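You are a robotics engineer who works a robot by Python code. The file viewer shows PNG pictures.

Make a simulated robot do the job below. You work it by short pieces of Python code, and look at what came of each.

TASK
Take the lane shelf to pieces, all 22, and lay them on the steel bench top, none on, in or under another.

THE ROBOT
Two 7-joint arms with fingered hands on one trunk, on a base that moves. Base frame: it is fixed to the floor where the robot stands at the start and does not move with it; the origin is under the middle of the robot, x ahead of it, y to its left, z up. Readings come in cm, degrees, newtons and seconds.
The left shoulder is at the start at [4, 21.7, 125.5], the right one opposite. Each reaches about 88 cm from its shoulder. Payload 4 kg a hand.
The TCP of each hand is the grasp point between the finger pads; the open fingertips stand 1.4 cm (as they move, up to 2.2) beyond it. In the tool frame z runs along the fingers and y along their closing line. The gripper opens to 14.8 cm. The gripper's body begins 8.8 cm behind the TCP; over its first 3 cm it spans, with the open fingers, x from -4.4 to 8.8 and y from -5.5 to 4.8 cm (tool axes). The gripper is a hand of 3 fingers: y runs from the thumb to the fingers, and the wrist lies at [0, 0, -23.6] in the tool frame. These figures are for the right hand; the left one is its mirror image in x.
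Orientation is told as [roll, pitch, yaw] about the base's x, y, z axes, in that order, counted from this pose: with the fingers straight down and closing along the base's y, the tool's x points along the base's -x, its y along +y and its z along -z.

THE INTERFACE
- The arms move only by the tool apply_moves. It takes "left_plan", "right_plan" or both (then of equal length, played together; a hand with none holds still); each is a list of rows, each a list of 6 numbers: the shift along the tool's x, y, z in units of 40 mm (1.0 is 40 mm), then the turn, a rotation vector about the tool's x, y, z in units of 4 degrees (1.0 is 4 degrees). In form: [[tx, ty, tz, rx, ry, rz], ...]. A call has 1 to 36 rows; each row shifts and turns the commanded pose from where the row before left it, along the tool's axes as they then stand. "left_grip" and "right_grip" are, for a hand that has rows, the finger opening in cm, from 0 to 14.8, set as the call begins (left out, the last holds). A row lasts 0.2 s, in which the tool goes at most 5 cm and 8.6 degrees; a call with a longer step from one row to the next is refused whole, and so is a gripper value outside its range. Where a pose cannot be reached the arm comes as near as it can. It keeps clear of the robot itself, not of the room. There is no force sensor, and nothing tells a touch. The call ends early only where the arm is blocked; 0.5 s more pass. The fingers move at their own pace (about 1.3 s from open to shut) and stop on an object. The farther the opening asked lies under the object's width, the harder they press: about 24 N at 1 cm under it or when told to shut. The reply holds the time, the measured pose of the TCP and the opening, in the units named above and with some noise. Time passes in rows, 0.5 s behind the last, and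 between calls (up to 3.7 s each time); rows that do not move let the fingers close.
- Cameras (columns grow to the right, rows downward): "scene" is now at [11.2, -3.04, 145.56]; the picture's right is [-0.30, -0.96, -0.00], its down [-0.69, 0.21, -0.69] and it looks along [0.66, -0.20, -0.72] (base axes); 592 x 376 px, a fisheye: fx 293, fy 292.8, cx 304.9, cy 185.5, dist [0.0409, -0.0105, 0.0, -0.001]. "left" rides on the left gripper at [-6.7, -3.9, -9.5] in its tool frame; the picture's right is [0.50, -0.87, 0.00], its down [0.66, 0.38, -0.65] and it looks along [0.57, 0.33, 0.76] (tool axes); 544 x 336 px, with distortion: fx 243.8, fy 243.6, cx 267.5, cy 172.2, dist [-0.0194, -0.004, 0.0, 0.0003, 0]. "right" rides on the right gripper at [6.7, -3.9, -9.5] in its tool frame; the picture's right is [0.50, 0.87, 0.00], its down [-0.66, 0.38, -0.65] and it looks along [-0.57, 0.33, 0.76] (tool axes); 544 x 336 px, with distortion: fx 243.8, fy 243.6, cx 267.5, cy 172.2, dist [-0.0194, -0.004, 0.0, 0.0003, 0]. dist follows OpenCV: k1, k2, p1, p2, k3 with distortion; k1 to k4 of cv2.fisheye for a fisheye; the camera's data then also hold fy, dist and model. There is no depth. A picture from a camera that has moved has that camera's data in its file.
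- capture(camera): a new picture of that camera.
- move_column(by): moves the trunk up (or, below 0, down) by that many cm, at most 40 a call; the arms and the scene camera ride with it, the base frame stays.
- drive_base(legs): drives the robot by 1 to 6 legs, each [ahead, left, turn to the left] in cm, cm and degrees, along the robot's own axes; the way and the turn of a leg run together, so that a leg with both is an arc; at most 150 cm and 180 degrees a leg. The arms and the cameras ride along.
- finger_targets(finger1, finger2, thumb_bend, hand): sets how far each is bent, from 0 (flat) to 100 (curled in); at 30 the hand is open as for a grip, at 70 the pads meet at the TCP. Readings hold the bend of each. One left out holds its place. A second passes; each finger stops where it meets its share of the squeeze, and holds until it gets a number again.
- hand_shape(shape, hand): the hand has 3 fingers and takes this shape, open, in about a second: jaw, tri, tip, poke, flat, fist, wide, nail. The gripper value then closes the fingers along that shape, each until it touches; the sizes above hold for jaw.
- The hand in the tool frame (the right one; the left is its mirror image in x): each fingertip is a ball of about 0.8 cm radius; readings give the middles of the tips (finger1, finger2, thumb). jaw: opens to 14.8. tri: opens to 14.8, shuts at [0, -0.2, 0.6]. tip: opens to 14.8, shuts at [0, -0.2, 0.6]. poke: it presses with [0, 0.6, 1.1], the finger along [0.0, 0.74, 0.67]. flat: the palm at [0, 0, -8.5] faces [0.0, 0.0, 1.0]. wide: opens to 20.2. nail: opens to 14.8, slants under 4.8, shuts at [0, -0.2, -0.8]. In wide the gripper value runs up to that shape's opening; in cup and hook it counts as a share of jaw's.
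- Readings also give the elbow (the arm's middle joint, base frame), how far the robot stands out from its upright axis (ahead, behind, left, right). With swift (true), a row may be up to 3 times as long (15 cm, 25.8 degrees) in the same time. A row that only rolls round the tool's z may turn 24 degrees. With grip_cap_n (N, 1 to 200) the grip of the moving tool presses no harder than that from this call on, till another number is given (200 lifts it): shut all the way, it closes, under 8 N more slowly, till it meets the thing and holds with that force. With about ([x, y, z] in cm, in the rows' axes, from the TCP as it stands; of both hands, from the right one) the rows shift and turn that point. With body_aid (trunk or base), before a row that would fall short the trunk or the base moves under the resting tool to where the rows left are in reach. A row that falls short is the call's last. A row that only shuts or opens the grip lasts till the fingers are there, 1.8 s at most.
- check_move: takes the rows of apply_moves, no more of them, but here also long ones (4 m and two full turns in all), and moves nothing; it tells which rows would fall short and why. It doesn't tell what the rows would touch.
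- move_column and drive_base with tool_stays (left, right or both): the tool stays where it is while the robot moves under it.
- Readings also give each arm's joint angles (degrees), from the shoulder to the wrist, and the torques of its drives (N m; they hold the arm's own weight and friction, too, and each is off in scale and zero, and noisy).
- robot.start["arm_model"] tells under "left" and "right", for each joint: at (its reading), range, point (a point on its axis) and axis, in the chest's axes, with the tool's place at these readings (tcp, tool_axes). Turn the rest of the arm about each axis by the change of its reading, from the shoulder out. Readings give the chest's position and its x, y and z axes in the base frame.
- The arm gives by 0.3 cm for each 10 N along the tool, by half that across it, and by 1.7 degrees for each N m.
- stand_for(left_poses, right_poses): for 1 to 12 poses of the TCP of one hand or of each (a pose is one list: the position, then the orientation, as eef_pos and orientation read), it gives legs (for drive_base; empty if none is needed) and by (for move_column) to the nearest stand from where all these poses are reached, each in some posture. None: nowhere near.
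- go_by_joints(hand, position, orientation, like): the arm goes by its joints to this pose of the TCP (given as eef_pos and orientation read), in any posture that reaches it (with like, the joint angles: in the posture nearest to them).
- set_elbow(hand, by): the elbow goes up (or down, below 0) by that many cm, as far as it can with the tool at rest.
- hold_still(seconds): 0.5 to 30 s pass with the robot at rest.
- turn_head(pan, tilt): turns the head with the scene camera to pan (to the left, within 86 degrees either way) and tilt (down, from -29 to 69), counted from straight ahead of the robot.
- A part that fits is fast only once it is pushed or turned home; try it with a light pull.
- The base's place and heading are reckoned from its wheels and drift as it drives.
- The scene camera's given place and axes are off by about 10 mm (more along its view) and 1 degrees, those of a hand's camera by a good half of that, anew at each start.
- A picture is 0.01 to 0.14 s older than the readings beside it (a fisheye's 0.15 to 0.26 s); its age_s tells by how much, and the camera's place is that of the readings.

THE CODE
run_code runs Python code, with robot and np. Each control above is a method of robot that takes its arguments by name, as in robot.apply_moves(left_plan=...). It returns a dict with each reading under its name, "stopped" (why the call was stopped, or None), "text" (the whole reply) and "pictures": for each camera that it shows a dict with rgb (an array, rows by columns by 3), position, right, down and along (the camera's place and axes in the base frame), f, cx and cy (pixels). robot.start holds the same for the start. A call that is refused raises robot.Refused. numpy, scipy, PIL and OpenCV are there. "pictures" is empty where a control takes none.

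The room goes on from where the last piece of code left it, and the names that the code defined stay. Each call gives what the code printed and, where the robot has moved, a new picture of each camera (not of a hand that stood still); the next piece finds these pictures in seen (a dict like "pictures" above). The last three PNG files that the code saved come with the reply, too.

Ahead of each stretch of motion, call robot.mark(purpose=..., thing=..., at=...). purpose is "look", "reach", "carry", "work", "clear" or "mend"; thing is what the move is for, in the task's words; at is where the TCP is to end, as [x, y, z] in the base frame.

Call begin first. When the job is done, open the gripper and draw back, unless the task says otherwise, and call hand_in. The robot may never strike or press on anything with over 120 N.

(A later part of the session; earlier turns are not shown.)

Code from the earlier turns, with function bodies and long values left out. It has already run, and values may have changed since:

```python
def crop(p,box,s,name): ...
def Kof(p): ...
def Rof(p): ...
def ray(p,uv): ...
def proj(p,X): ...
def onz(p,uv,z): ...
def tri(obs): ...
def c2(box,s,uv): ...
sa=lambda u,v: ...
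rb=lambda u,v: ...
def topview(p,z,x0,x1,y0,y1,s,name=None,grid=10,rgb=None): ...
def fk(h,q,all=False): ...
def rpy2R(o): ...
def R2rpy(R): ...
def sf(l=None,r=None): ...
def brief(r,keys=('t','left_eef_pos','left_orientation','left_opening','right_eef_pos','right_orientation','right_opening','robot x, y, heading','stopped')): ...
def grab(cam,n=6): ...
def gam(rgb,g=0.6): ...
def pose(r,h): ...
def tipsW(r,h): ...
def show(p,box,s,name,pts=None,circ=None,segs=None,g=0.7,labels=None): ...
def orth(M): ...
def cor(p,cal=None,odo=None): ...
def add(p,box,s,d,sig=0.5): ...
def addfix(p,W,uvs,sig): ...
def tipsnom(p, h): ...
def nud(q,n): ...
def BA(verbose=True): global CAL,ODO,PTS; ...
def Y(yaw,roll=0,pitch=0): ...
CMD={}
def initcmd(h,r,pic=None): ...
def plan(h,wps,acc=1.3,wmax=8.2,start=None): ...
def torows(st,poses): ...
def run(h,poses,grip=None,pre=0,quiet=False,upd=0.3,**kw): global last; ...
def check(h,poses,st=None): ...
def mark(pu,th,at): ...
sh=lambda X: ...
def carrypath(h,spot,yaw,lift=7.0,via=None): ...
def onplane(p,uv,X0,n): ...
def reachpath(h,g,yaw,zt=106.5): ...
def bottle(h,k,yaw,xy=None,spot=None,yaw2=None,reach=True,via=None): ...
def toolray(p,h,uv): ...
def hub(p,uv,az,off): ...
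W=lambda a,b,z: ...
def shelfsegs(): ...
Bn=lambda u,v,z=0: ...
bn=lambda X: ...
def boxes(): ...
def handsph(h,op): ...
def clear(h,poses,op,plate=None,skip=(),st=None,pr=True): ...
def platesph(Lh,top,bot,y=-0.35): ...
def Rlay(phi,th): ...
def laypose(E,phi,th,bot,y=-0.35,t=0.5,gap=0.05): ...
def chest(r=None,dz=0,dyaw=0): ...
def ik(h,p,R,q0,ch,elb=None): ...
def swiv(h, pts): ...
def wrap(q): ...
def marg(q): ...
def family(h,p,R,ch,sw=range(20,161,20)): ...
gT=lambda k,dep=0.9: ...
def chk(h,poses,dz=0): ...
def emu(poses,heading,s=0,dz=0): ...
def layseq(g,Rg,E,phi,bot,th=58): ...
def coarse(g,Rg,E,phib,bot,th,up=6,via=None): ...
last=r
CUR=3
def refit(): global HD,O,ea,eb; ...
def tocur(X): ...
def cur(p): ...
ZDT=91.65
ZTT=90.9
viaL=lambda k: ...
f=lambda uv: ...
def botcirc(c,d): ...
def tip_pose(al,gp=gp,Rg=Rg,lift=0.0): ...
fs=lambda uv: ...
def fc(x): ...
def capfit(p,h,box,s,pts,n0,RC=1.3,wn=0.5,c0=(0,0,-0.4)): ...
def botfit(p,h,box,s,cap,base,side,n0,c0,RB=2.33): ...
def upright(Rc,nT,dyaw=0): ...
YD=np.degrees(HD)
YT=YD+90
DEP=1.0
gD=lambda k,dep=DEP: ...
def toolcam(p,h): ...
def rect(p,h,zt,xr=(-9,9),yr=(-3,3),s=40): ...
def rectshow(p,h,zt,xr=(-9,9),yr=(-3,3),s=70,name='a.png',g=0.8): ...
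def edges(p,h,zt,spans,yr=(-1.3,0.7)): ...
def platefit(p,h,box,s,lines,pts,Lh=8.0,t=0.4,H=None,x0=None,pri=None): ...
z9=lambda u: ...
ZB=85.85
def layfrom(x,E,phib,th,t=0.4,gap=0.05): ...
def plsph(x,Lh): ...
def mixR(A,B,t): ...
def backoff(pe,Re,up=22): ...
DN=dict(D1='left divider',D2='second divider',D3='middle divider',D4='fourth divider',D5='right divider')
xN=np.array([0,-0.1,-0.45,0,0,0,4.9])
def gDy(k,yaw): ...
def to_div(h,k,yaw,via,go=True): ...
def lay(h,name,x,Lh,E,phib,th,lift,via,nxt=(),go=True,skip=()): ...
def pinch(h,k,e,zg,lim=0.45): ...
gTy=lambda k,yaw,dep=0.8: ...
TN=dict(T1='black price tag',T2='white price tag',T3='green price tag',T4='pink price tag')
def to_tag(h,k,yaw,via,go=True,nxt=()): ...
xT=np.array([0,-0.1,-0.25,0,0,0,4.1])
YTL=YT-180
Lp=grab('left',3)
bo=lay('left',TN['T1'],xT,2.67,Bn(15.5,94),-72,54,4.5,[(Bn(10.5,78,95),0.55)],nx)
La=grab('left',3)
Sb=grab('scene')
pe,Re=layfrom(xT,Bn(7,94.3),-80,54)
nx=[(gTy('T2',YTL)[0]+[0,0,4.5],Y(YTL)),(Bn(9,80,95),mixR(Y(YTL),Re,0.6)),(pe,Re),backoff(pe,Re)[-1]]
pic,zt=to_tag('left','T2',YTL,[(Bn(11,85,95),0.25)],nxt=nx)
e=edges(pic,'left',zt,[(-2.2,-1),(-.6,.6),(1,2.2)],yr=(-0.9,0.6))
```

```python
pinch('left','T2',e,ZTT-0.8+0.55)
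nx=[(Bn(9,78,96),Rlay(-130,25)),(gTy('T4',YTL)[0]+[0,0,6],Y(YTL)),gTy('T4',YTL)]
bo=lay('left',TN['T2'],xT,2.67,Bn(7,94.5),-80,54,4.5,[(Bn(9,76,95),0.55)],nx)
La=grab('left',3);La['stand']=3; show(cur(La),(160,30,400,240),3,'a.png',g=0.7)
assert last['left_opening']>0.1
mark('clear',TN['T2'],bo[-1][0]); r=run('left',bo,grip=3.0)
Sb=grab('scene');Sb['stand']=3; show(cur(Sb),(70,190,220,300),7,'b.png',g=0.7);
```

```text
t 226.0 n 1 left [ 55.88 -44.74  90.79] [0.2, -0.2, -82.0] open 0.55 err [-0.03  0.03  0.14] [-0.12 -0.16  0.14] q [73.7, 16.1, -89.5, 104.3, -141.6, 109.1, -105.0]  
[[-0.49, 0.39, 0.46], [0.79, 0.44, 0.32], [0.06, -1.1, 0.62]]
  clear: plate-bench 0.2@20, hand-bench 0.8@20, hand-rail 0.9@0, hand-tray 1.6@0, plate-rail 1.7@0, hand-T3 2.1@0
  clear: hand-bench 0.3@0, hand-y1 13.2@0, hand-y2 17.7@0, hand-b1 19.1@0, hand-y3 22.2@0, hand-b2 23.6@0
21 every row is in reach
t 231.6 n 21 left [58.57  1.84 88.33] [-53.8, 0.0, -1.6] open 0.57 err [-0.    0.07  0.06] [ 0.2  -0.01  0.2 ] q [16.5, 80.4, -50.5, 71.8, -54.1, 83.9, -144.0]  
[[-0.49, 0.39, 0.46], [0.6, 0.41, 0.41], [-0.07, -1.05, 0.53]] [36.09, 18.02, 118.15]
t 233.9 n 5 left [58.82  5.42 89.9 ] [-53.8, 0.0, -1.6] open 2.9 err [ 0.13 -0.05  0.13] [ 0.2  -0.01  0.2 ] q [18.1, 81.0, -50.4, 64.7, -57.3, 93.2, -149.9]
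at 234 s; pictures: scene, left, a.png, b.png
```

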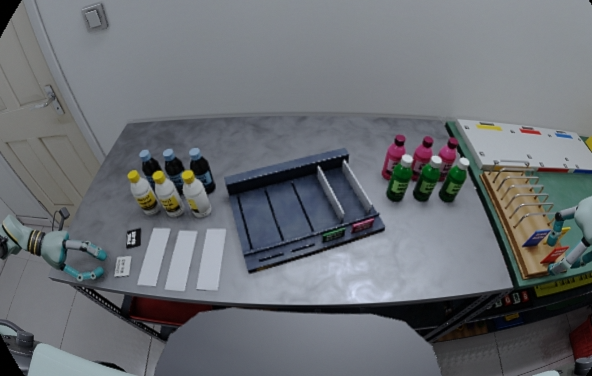

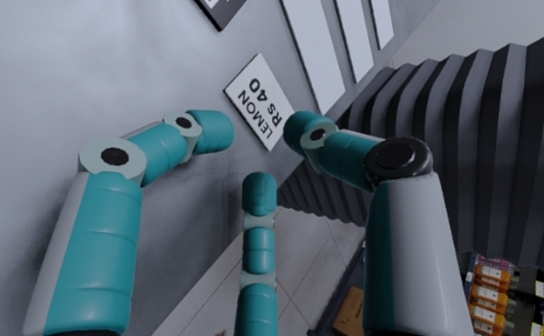

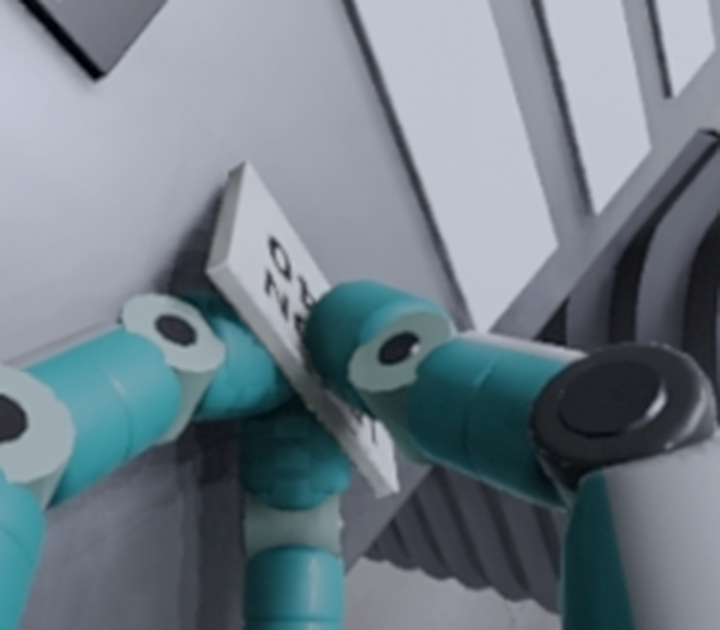

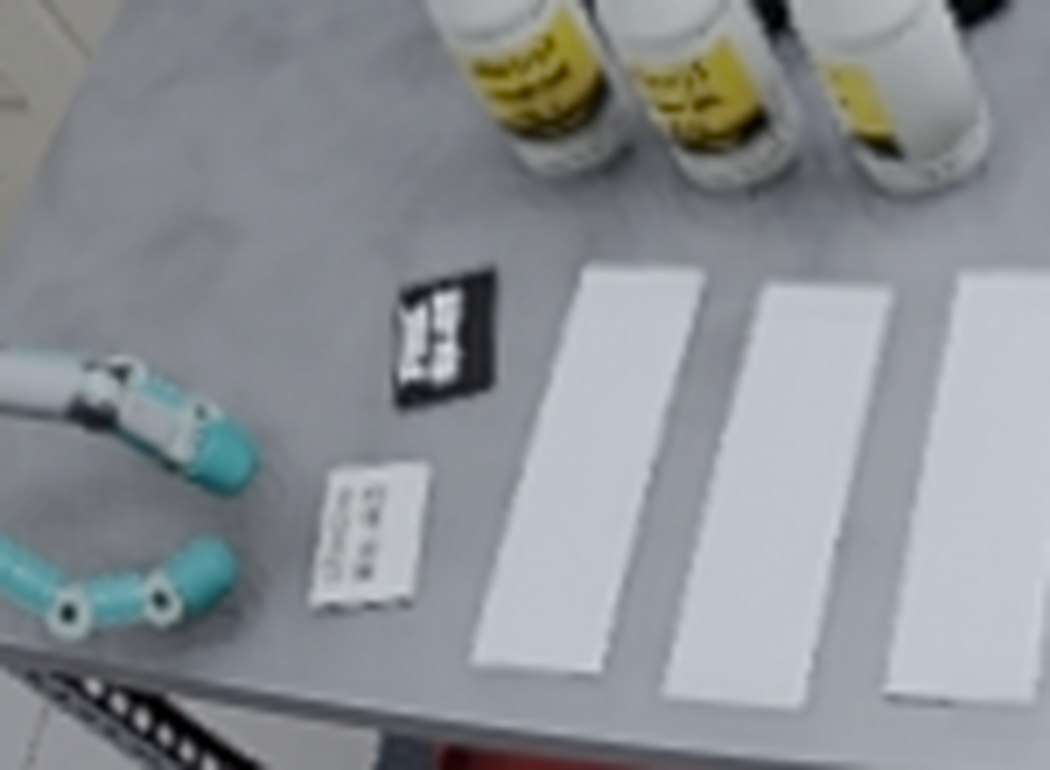

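```python
PHS=YD+90+11.8
def cseq(g,Rg,x,E,phib,th,up,via=None):
    pe,Re=layfrom(x,E,phib,th); s=[(g+[0,0,up],Rg),(g,Rg),(g+[0,0,up],Rg)]
    if via is not None: s.append((via,mixR(Rg,Re,0.35)))
    return s+[(pe+[0,0,3],mixR(Rg,Re,0.85)),(pe,Re),backoff(pe,Re)[-1]]
ET3,ET4=W(-19.7,0.5,0),W(-19.7,-6.5,0); print(bn(ET3),bn(ET4))
for yt in (YT,YT+180):
    pre=[(np.array([45,-65,101.]),Y(180))] if yt>180 else []
    sT=pre+cseq(*gTy('T3',yt),xT,ET3,PHS,54,4.5)+cseq(*gTy('T4',yt),xT,ET4,PHS,54,4.5)
    print('tags',yt,chk('right',sT))
sT=cseq(*gTy('T3',YT),xT,ET3,PHS,54,4.5)+cseq(*gTy('T4',YT),xT,ET4,PHS,54,4.5)
for ph,E5,E4 in ((20,Bn(21,19),Bn(13,16)),(35,Bn(20.5,20),Bn(14,15.5)),(45,Bn(19.5,22),Bn(14,16.5)),(60,Bn(17,24),Bn(13,17.5)),(90,Bn(11,28),Bn(11,20.5))):
    s=sT+cseq(*gDy('D5',YD+180),xN,E5,ph,58,6,np.array([55,-65,97.5]))+cseq(*gDy('D4',YD+180),xN,E4,ph,58,6,np.array([55,-65,97.5]))
    pe,Re=layfrom(xN,E4,ph,58); w=pe-23.6*Re[:,2]; pe5,Re=layfrom(xN,E5,ph,58); w5=pe5-23.6*Re[:,2]
    print(ph,'wrist',bn(w5),bn(w),round(w[2]),chk('right',s))
q=cur(Sb); show(q,(470,150,592,290),7,'a.png',g=0.7)
topview(q,ZB,25,85,-105,-35,14,'b.png',rgb=gam(Sb['rgb'],0.8),grid=10);
```

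```text
[ 6.67 45.66] [ 9.01 39.06]
tags 97.80292301573243 every row is in reach
tags 277.8029230157324 every row is in reach
20 wrist [-1.3  10.88] [-9.3   7.88] 101 every row is in reach
35 wrist [1.06 6.39] [-5.44  1.89] 101 every row is in reach
45 wrist [2.72 5.22] [-2.78 -0.28] 101 every row is in reach
60 wrist [5.13 3.45] [ 1.13 -3.05] 101 every row is in reach
90 wrist [11.    4.27] [11.   -3.23] 101 every row is in reach
at 234 s; pictures: scene, a.png, b.png
```

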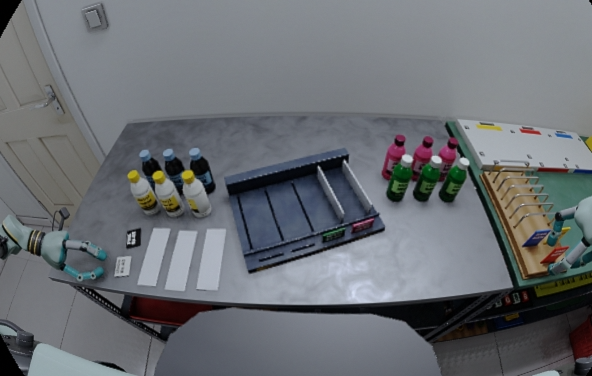

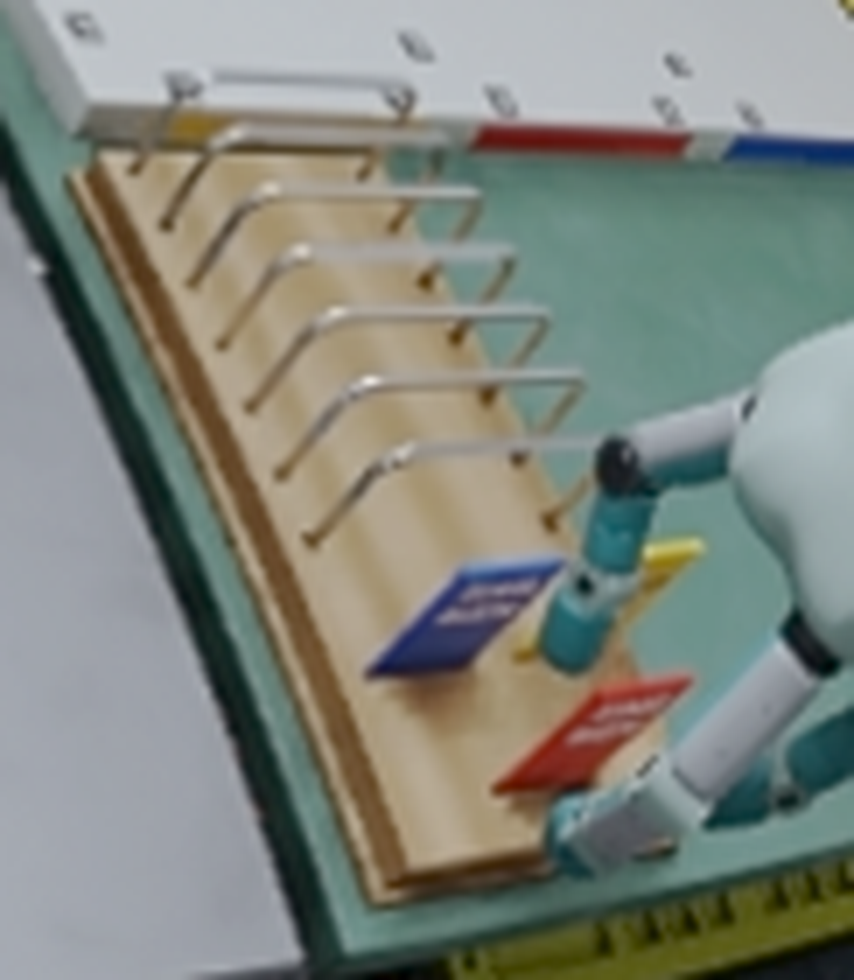

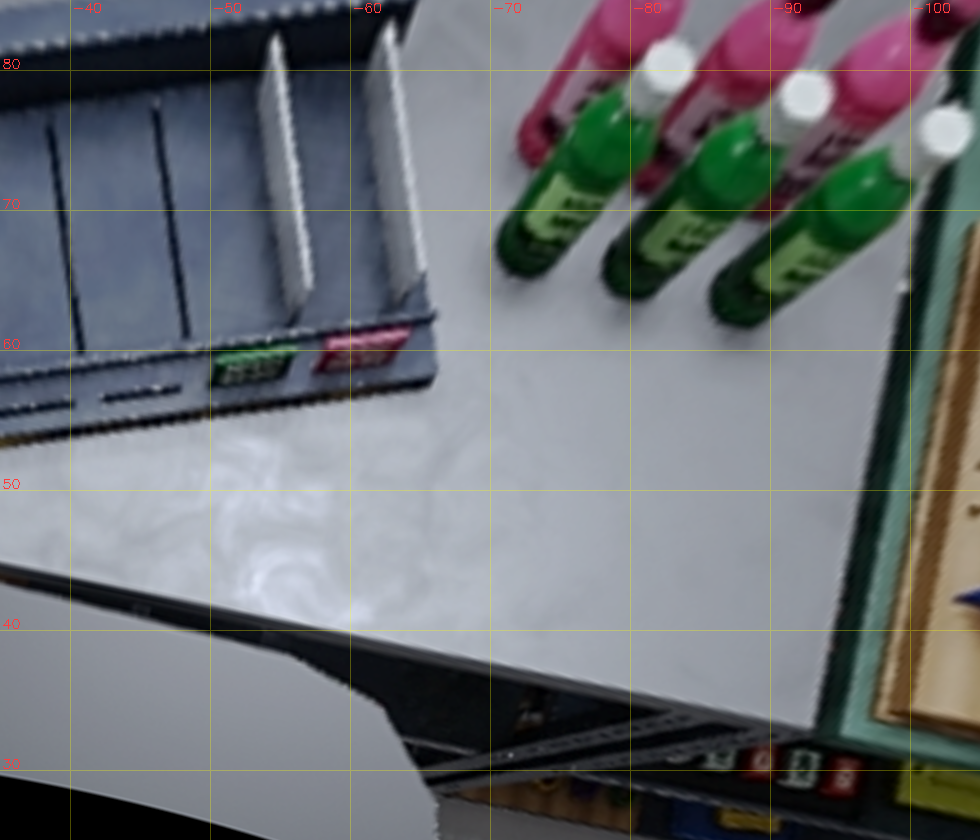

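```python
pe,Re=layfrom(xT,ET3,PHS,54); g,Rg=gTy('T3',YT)
nx=[(g+[0,0,4.5],Rg),(pe+[0,0,3],mixR(Rg,Re,.85)),(pe,Re),backoff(pe,Re)[-1],(gTy('T4',YT)[0]+[0,0,5],Rg),gTy('T4',YT),(gDy('D4',YD+180)[0]+[0,0,6],Y(YD+180)),gDy('D4',YD+180)]
print(last['right_eef_pos'],CMD['right'][0])
pic,zt=to_tag('right','T3',YT,[(np.array([48,-64,102.]),0.7)],nxt=nx)
rectshow(pic,'right',zt,xr=(-5,5),yr=(-2.5,3.5),s=110,g=0.8); e=edges(pic,'right',zt,[(-2.2,-1),(-.6,.6),(1,2.2)],yr=(-0.9,0.6)); print(zt,e,last['right_elbow'])
```

```text
[30.8, -88.06, 107.93] [ 30.83 -88.18 107.83]
  clear: hand-rail 0.1@14, hand-T4 1.3@14, hand-tray 1.4@14, hand-D4 2.4@14, hand-bench 3.3@14, hand-D5 8.0@14
14 every row is in reach
t 240.2 n 14 right [ 56.59 -52.04  93.68] [0.1, -0.2, 97.8] open 3.99 err [-0.16  0.06 -0.17] [ 0.18  0.13 -0.  ] q [82.6, 23.1, -94.7, 105.4, -130.2, 101.5, 29.6]  
2.899000000345467 [[-1.6  -0.28  0.06]
 [ 0.   -0.28  0.08]
 [ 1.6  -0.28  0.06]] [43.35, -76.96, 120.61]
at 240 s; pictures: scene, right, a.png
```

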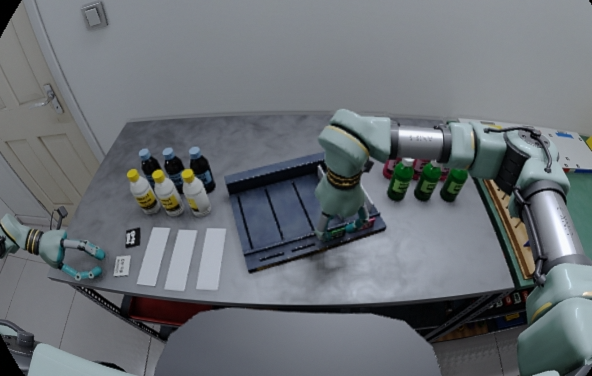

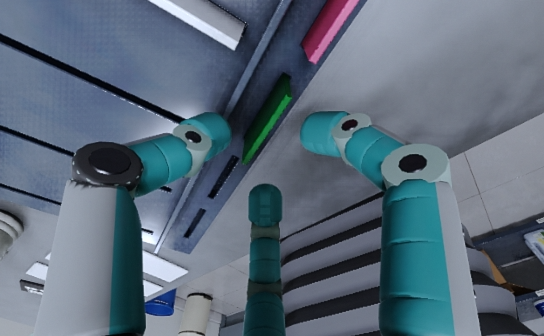

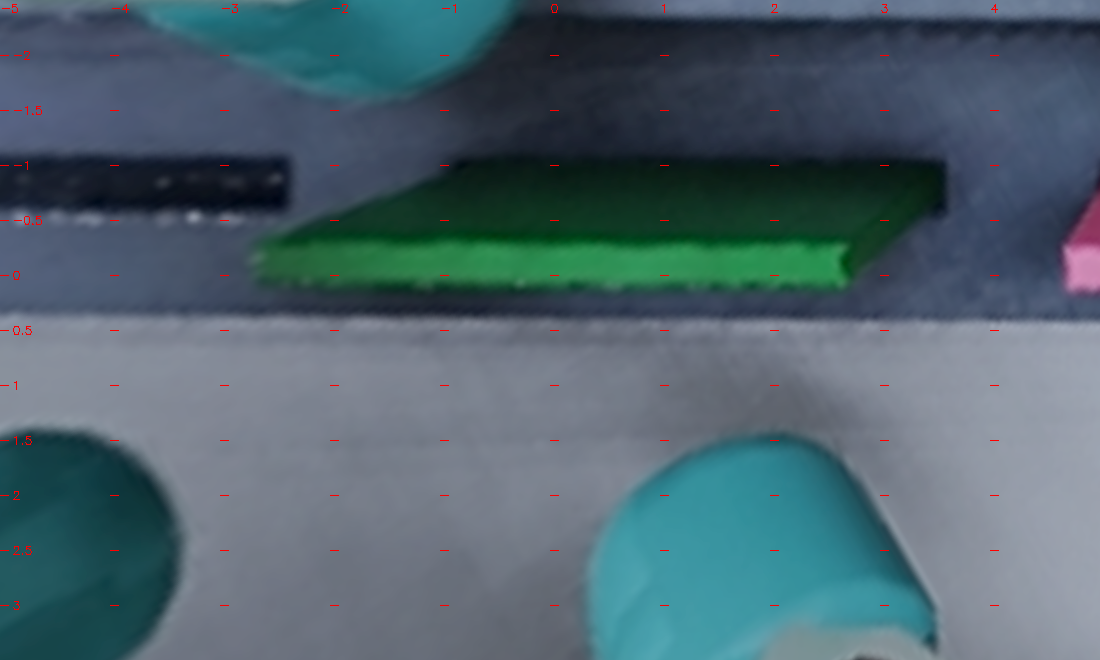

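```python
CMD['right'][0][2]-=0.1
pinch('right','T3',e,ZTT-0.8+0.55)
nx=[(gTy('T4',YT)[0]+[0,0,5],Y(YT)),gTy('T4',YT),(gDy('D4',YD+180)[0]+[0,0,6],Y(YD+180)),gDy('D4',YD+180)]
lay('right',TN['T3'],xT,2.67,ET3,PHS,54,4.0,[(W(-18,-3.5,93.8),0.55)],nx,go=False)
```

```text
t 243.3 n 1 right [ 56.62 -52.15  90.69] [-0.1, -0.2, 97.9] open 0.44 err [-0.04 -0.06  0.04] [ 0.16 -0.11  0.1 ] q [79.5, 22.8, -96.0, 103.6, -132.3, 98.9, 29.9]  
[[0.62, 0.66, 0.37], [-0.61, 0.58, 0.43], [0.03, -0.87, 0.5]]
  clear: plate-bench 0.2@20, hand-rail 0.8@0, hand-bench 0.8@20, hand-tray 1.7@0, plate-rail 1.8@0, plate-T4 2.1@0
  clear: hand-bench 0.3@0, hand-tray 1.4@0, hand-T4 2.4@2, hand-rail 4.5@1, hand-D4 5.7@0, hand-D5 6.8@4
21 every row is in reach
at 243 s; pictures: scene, right
```

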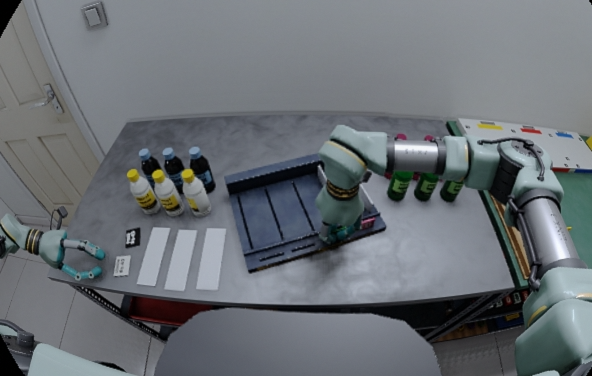

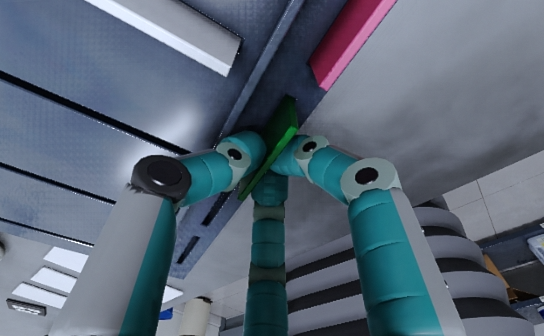

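```python
bo=lay('right',TN['T3'],xT,2.67,ET3,PHS,54,4.0,[(W(-18,-3.5,93.8),0.55)],nx)
La=grab('right',3);La['stand']=3; show(cur(La),(140,30,380,240),3,'a.png',g=0.7)
assert last['right_opening']>0.1
mark('clear',TN['T3'],bo[-1][0]); r=run('right',bo,grip=3.0)
Sb=grab('scene');Sb['stand']=3; show(cur(Sb),(270,190,450,310),6,'b.png',g=0.7)
pe,Re=layfrom(xT,ET4,PHS,54); g,Rg=gTy('T4',YT)
nx=[(g+[0,0,4.5],Rg),(pe+[0,0,3],mixR(Rg,Re,.85)),(pe,Re),backoff(pe,Re)[-1],(gDy('D5',YD+180)[0]+[0,0,6],Y(YD+180)),gDy('D5',YD+180)]
to_tag('right','T4',YT,[(W(-18.5,-9.5,94.5),0.35)],nxt=nx,go=False)
```

```text
clear: plate-bench 0.2@20, hand-rail 0.8@0, hand-bench 0.8@20, hand-tray 1.7@0, plate-rail 1.8@0, plate-T4 2.1@0
  clear: hand-bench 0.3@0, hand-tray 1.4@0, hand-T4 2.4@2, hand-rail 4.5@1, hand-D4 5.7@0, hand-D5 6.8@4
21 every row is in reach
t 248.0 n 21 right [ 48.45 -52.03  88.35] [-54.1, -0.1, -172.1] open 0.32 err [-0.13  0.11  0.08] [0.09 0.11 0.1 ] q [55.5, 46.4, -82.7, 100.1, -79.2, 64.8, -98.8]  
[[0.48, 0.54, 0.4], [-0.61, 0.58, 0.43], [0.03, -0.87, 0.5]] [28.91, -86.75, 110.12]
t 250.5 n 5 right [ 48.97 -55.86  89.88] [-54.1, 0.0, -172.1] open 3.05 err [-0.12 -0.05  0.11] [0.1  0.01 0.1 ] q [57.2, 49.8, -81.5, 97.8, -76.8, 70.4, -104.9]  
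  clear: hand-rail 0.1@17, hand-tray 1.4@17, hand-bench 1.6@0, hand-D5 2.4@17, hand-D4 2.4@17, hand-g3 4.8@17
17 every row is in reach
at 251 s; pictures: scene, right, a.png, b.png
```

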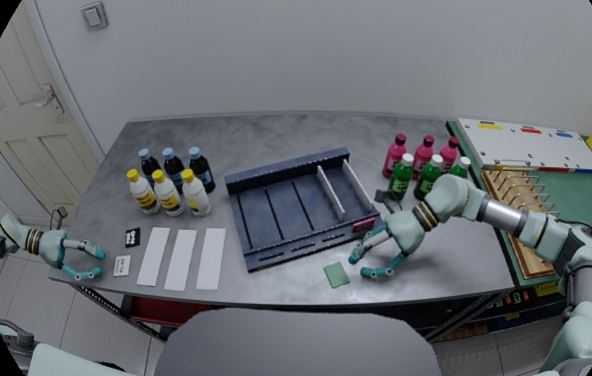

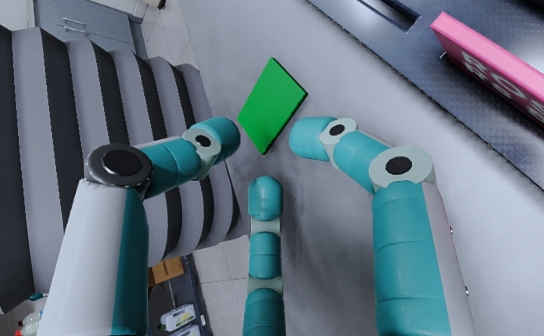

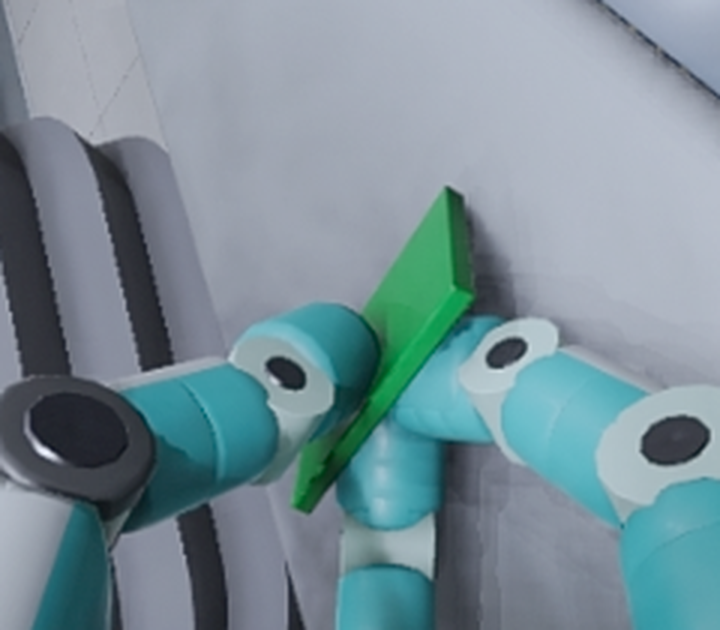

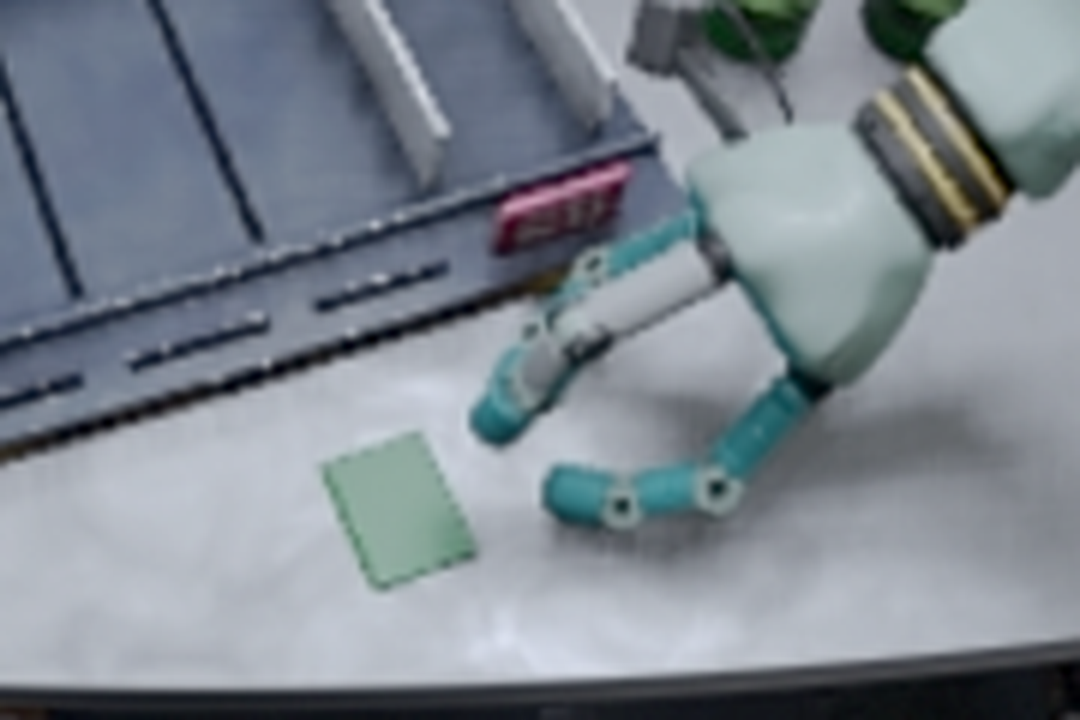

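```python
pic,zt=to_tag('right','T4',YT,[(W(-18.5,-9.5,94.5),0.35)],nxt=nx)
rectshow(pic,'right',zt,xr=(-5,5),yr=(-2.5,3.5),s=90,g=0.8); e=edges(pic,'right',zt,[(-2.2,-1),(-.6,.6),(1,2.2)],yr=(-0.9,0.6)); print(zt,e)
pinch('right','T4',e,ZTT-0.8+0.55)
nx=[(W(-12,-13,97),Rlay(PHS-11.8,25)),(gDy('D5',YD+180)[0]+[0,0,6],Y(YD+180)),gDy('D5',YD+180)]
lay('right',TN['T4'],xT,2.67,ET4,PHS,54,4.0,[(W(-18,-10.5,93.8),0.55)],nx,go=False)
```

```text
clear: hand-rail 0.1@17, hand-tray 1.4@17, hand-bench 1.6@0, hand-D5 2.4@17, hand-D4 2.4@17, hand-g3 4.8@17
17 every row is in reach
t 254.4 n 17 right [ 57.63 -59.25  93.91] [0.3, 0.3, 97.9] open 4.26 err [-0.12  0.11  0.06] [-0.34  0.26  0.1 ] q [84.5, 31.2, -96.7, 103.0, -127.0, 98.4, 20.6]  
2.968000000328942 [[-1.6  -0.26  0.12]
 [ 0.   -0.24  0.14]
 [ 1.6  -0.24  0.14]]
t 257.7 n 1 right [ 57.58 -59.38  90.61] [0.2, 0.3, 97.9] open 0.42 err [-0.03 -0.04 -0.04] [-0.22  0.08  0.07] q [80.9, 30.9, -97.7, 101.4, -129.1, 95.4, 21.3]  
[[0.64, 0.54, 0.41], [-0.56, 0.49, 0.5], [0.03, -0.9, 0.66]]
  clear: plate-bench 0.2@20, hand-bench 0.8@20, hand-rail 0.8@0, hand-tray 1.7@0, plate-rail 1.8@0, hand-D4 2.7@0
  clear: hand-bench 0.3@0, hand-tray 1.4@0, hand-rail 4.5@1, hand-D5 5.7@0, hand-g1 6.0@4, hand-g3 6.2@4
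21 every row is in reach
at 258 s; pictures: scene, right, a.png
```

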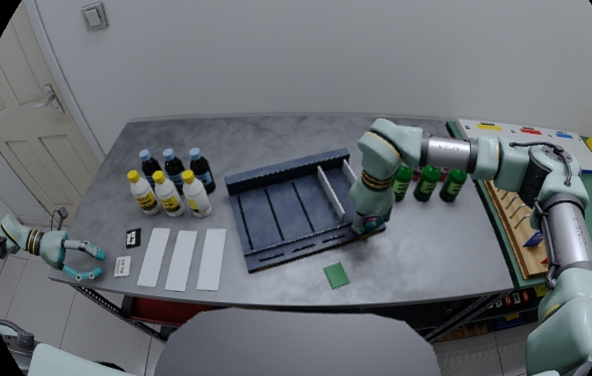

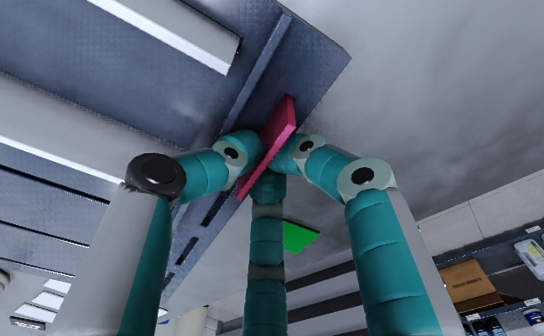

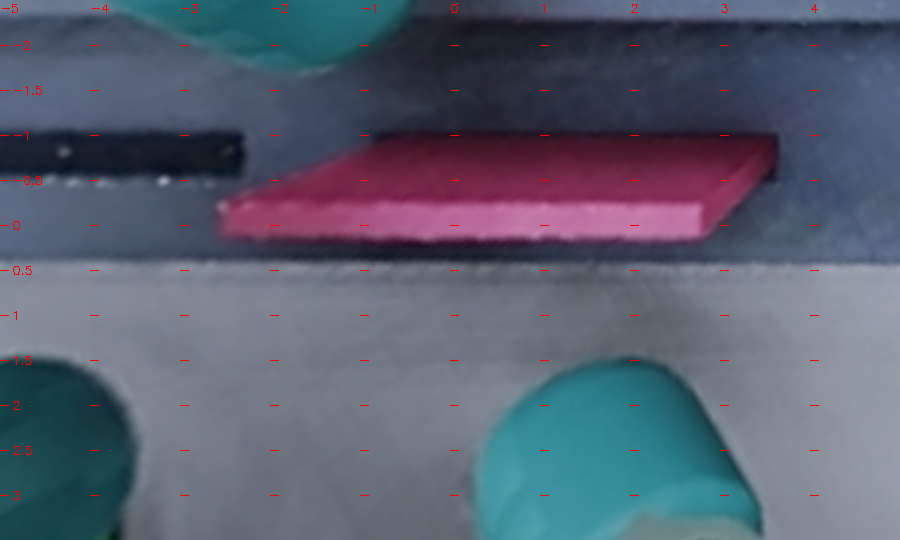

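```python
bo=lay('right',TN['T4'],xT,2.67,ET4,PHS,54,4.0,[(W(-18,-10.5,93.8),0.55)],nx)
La=grab('right',3);La['stand']=3; show(cur(La),(140,0,380,240),3,'a.png',g=0.7)
assert last['right_opening']>0.1
mark('clear',TN['T4'],bo[-1][0]); r=run('right',bo,grip=3.0); print(r['right_elbow'],bn(np.array(r['right_elbow'])))
to_div('right','D5',YD+180,[(W(-17,-14.5,96.5),0.55)],go=False)
```

```text
clear: plate-bench 0.2@20, hand-bench 0.8@20, hand-rail 0.8@0, hand-tray 1.7@0, plate-rail 1.8@0, hand-D4 2.7@0
  clear: hand-bench 0.3@0, hand-tray 1.4@0, hand-rail 4.5@1, hand-D5 5.7@0, hand-g1 6.0@4, hand-g3 6.2@4
21 every row is in reach
t 262.4 n 21 right [ 49.54 -59.1   88.19] [-54.0, 0.0, -172.1] open 0.41 err [ 0.01 -0.03 -0.08] [0.  0.  0.1] q [57.1, 50.2, -83.3, 90.4, -74.1, 74.1, -114.5]  
[[0.53, 0.57, 0.4], [-0.51, 0.55, 0.38], [0.03, -0.9, 0.66]] [27.68, -87.9, 112.13]
t 264.7 n 5 right [ 49.95 -62.66  89.76] [-54.0, 0.1, -172.1] open 3.09 err [-0.09  0.09 -0.01] [ 0.01 -0.1   0.1 ] q [59.3, 52.4, -82.9, 86.9, -73.4, 80.3, -120.1]  
[26.97, -88.64, 113.43] [-5.99  2.59]
  clear: hand-bench 1.5@0, hand-D4 1.7@12, hand-tray 1.8@0, hand-wall 4.0@12, hand-g3 4.2@12, hand-rail 4.4@0
12 every row is in reach
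at 265 s; pictures: scene, right, a.png
```

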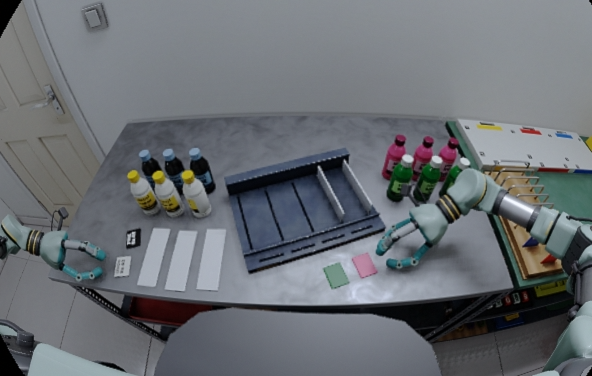

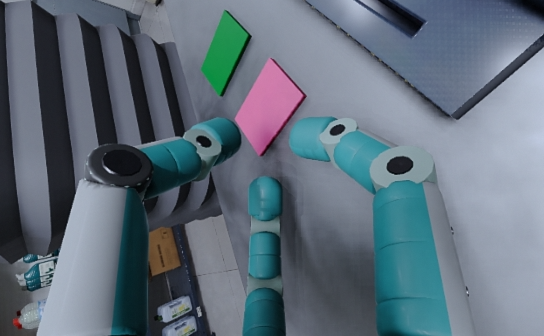

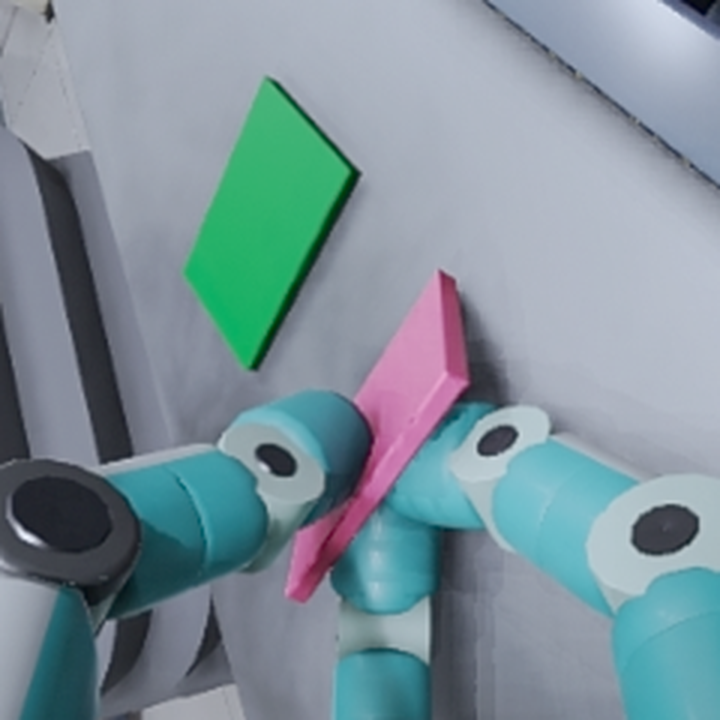

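```python
pic,zt,e=to_div('right','D5',YD+180,[(W(-17,-14.5,96.5),0.55)]); rectshow(pic,'right',zt)
pinch('right','D5',e,ZDT-DEP+0.55)
E5,E4=Bn(20.5,18),Bn(12.8,15.2)
nx=[(Bn(13,26,97),Rlay(35,25)),(gDy('D4',YD+180)[0]+[0,0,6],Y(YD+180)),gDy('D4',YD+180)]
lay('right',DN['D5'],xN,8,E5,20,58,5.0,[(Bn(16.5,31,96),0.3)],nx,go=False)
```

```text
clear: hand-bench 1.5@0, hand-D4 1.7@12, hand-tray 1.8@0, hand-wall 4.0@12, hand-g3 4.2@12, hand-rail 4.4@0
12 every row is in reach
t 267.6 n 12 right [ 69.98 -61.56  95.08] [-0.1, -0.2, -172.1] open 4.86 err [ 0.18 -0.    0.08] [0.07 0.21 0.1 ] q [89.7, 18.2, -103.7, 66.6, -112.0, 92.0, -91.5]  
[[-2.75, -0.26, 0.14], [0.0, -0.22, 0.16], [2.75, -0.22, 0.18]]
t 271.4 n 1 right [ 69.77 -61.81  91.26] [-0.1, -0.2, -172.1] open 0.54 err [-0.1  -0.13  0.06] [0.05 0.15 0.07] q [85.8, 17.6, -104.1, 64.8, -113.0, 88.3, -90.6]  
[[0.45, 0.42, 0.55], [-0.56, 0.43, 0.44], [0.06, -1.13, 0.54]]
  clear: plate-bench 0.2@20, hand-bench 0.9@20, plate-rail 1.1@0, plate-wall 1.2@0, hand-tray 2.2@0, plate-g3 2.3@9
  clear: hand-bench 0.3@0, hand-g2 8.3@0, hand-g1 9.6@0, hand-g3 11.5@0, hand-tray 12.5@0, hand-rail 14.5@0
21 every row is in reach
at 271 s; pictures: scene, right, a.png
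```

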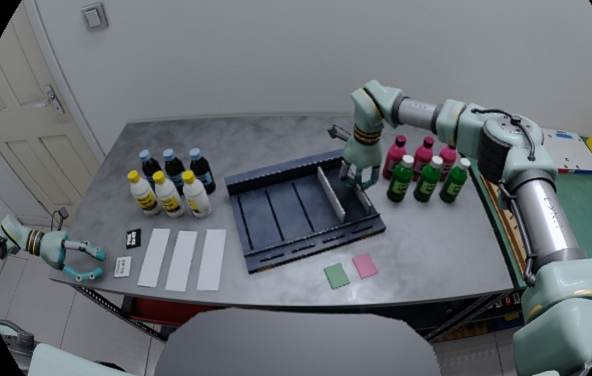

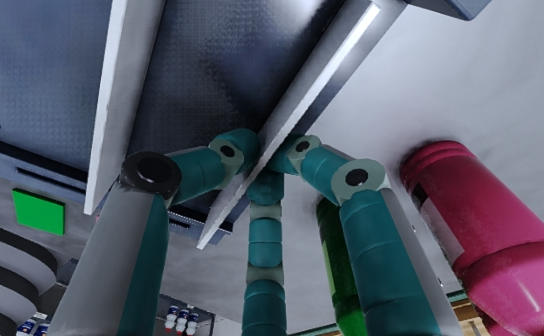

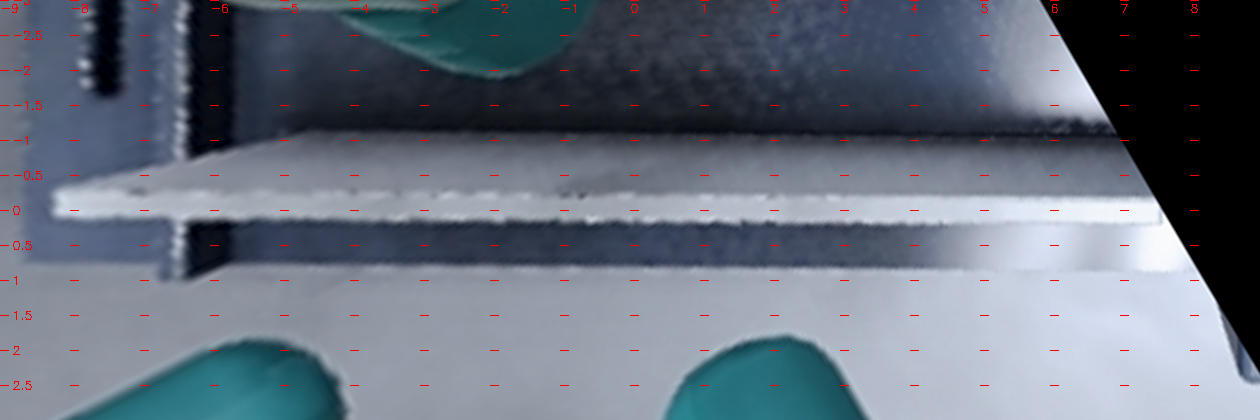

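```python
via=[(Bn(15,32,96),0.22),(Bn(13.5,21,94),0.65)]
lay('right',DN['D5'],xN,8,E5,20,58,5.0,via,nx,go=False,skip=('rail','wall','bench','tray'))
bo=lay('right',DN['D5'],xN,8,E5,20,58,5.0,via,nx)
La=grab('right',3);La['stand']=3; show(cur(La),(100,0,480,280),2.5,'a.png',g=0.7)
assert last['right_opening']>0.1
mark('clear',DN['D5'],bo[-1][0]); r=run('right',bo,grip=3.0); print(r['right_elbow'],bn(np.array(r['right_elbow'])))
Sb=grab('scene');Sb['stand']=3; show(cur(Sb),(340,150,540,320),6,'b.png',g=0.7)
to_div('right','D4',YD+180,[(Bn(13,22,96),0.3)],go=False)
```

```text
clear: hand-D4 3.6@0, plate-g1 4.4@20, plate-g3 4.6@9, hand-g3 4.6@0, plate-g2 5.3@12, plate-D4 6.6@4
  clear: hand-bench 0.3@0, hand-g2 8.3@0, hand-g1 9.6@0, hand-g3 11.5@0, hand-tray 12.5@0, hand-rail 14.5@0
22 every row is in reach
  clear: plate-bench 0.2@21, hand-bench 0.9@21, plate-rail 1.1@0, plate-wall 1.2@0, hand-tray 2.2@0, hand-D4 3.6@0
  clear: hand-bench 0.3@0, hand-g2 8.3@0, hand-g1 9.6@0, hand-g3 11.5@0, hand-tray 12.5@0, hand-rail 14.5@0
22 every row is in reach
t 276.6 n 22 right [ 52.34 -79.62  88.46] [-58.0, 0.0, 98.4] open 0.58 err [-0.02 -0.12  0.12] [ 0.  -0.   0.2] q [-3.9, 65.2, -25.1, 115.3, -160.3, 25.3, 26.2]  
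[[0.45, 0.42, 0.55], [-0.56, 0.43, 0.44], [-0.01, -0.98, 0.43]] [6.59, -89.41, 109.23]
t 279.0 n 5 right [ 48.62 -80.01  89.81] [-58.0, 0.1, 98.2] open 3.04 err [-0.07  0.02 -0.03] [-0.1  -0.01  0.  ] q [-20.0, 64.7, -8.1, 120.3, -152.7, 25.9, 16.7]  
[2.37, -88.57, 109.48] [-30.08  -2.37]
  clear: hand-bench 1.5@0, hand-tray 2.0@17, hand-g3 3.9@10, hand-wall 4.0@17, hand-rail 5.0@17, hand-g2 7.9@8
17 every row is in reach
at 279 s; pictures: scene, right, a.png, b.png
```

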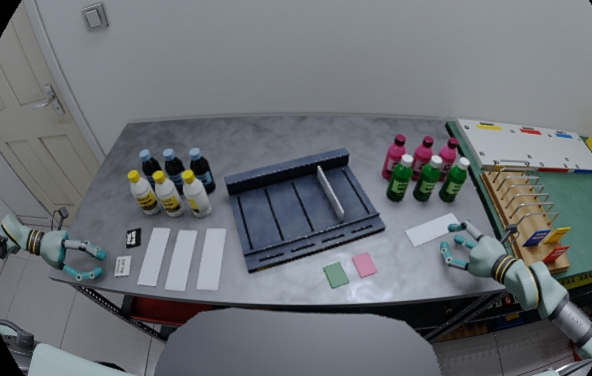

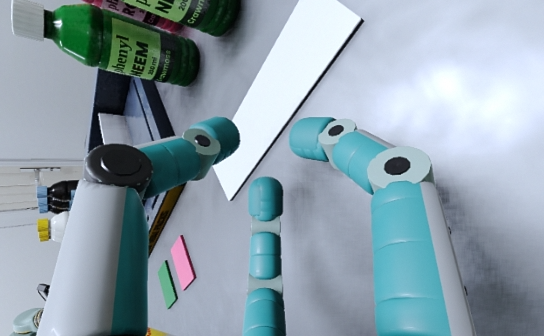

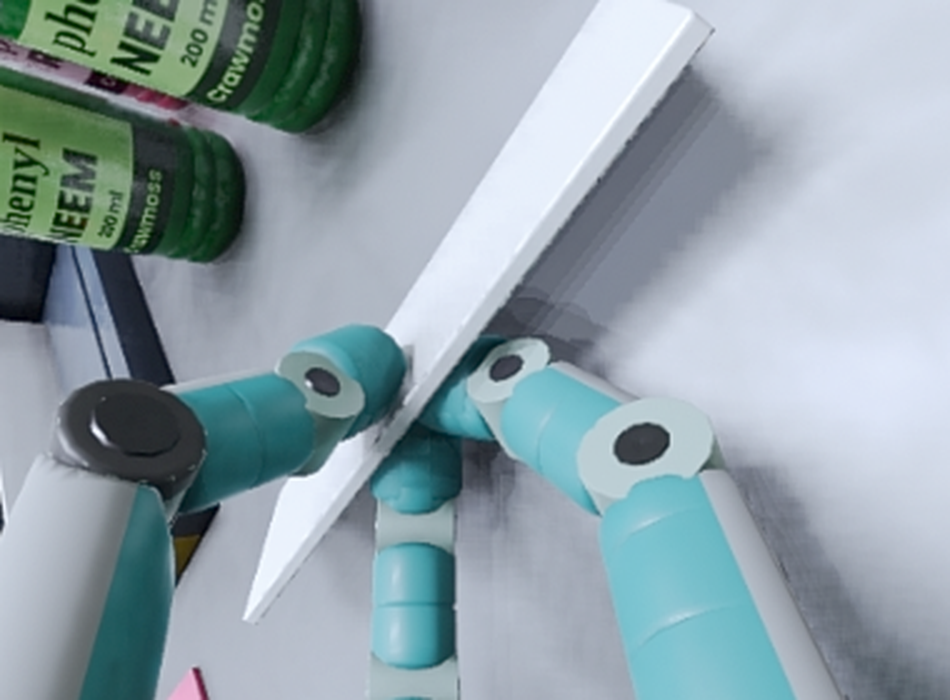

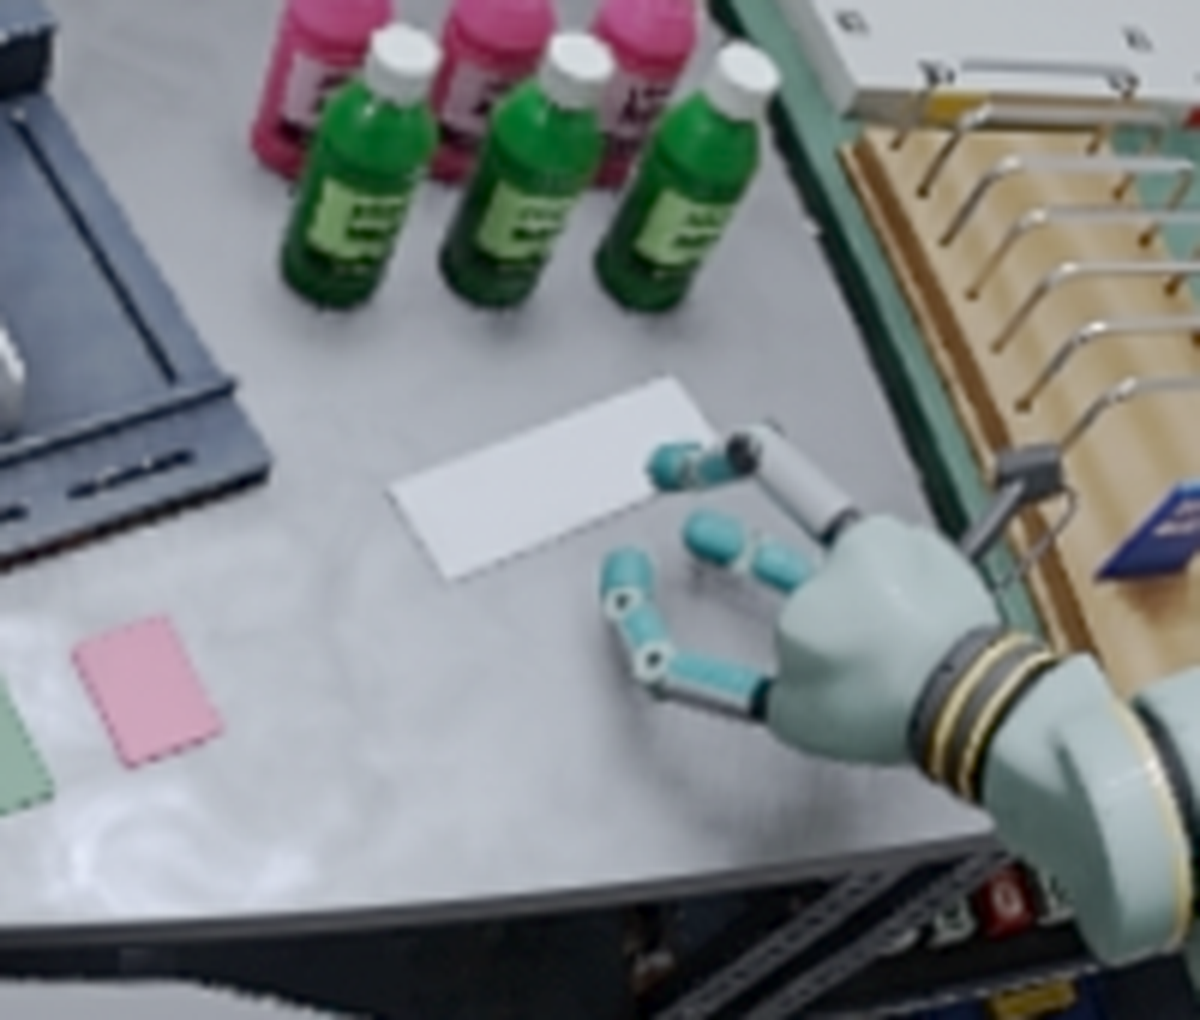

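```python
q=cur(Sb); print([bn(onz(q,c2((340,150),6,u),ZB+0.4)) for u in [(388,488),(668,375),(448,582)]])
pic,zt,e=to_div('right','D4',YD+180,[(Bn(12,24,97),0.3)]); rectshow(pic,'right',zt)
pinch('right','D4',e,ZDT-DEP+0.55)
E4=Bn(13,16)
via=[(Bn(14,33,96),0.3),(Bn(9.5,21,93.5),0.7)]
pe,Re=layfrom(xN,E4,20,58); nx=[(backoff(pe,Re)[-1][0]+[-3,-1,12],Rlay(8.2,45))]
lay('right',DN['D4'],xN,8,E4,20,58,5.0,via,nx,go=False,skip=('wall','bench','tray'))
```

```text
[array([18.38, 26.31]), array([23.87, 11.45]), array([13.84, 24.62])]
  clear: hand-bench 1.5@0, hand-tray 2.0@17, hand-wall 4.0@17, hand-g3 4.8@10, hand-rail 5.0@17, hand-g2 9.3@8
17 every row is in reach
t 282.9 n 17 right [ 68.71 -54.18  95.14] [0.0, -0.1, -172.3] open 4.73 err [-0.09  0.12  0.14] [-0.01  0.1  -0.1 ] q [80.4, 13.3, -85.2, 71.3, -134.5, 108.4, -88.9]  
[[-2.75, -0.1, 0.3], [0.0, -0.08, 0.32], [2.75, -0.06, 0.32]]
t 286.2 n 1 right [ 68.88 -54.62  91.39] [0.0, -0.1, -172.3] open 0.45 err [ 0.07 -0.09  0.19] [-0.01  0.07 -0.07] q [76.0, 12.8, -84.3, 68.9, -137.1, 105.6, -89.5]  
[[0.89, 0.48, 0.54], [-0.62, 0.35, 0.74], [-0.05, -1.29, 0.54]]
  clear: plate-rail 1.1@0, hand-rail 5.4@5, plate-g3 6.5@9, hand-g3 8.0@6, plate-g2 8.8@11, plate-g1 10.9@14
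  clear: hand-bench 0.3@0, hand-g2 16.0@0, hand-g1 16.1@0, hand-tray 17.3@0, hand-g3 18.8@0, hand-rail 19.7@0
21 every row is in reach
at 286 s; pictures: scene, right, a.png
```

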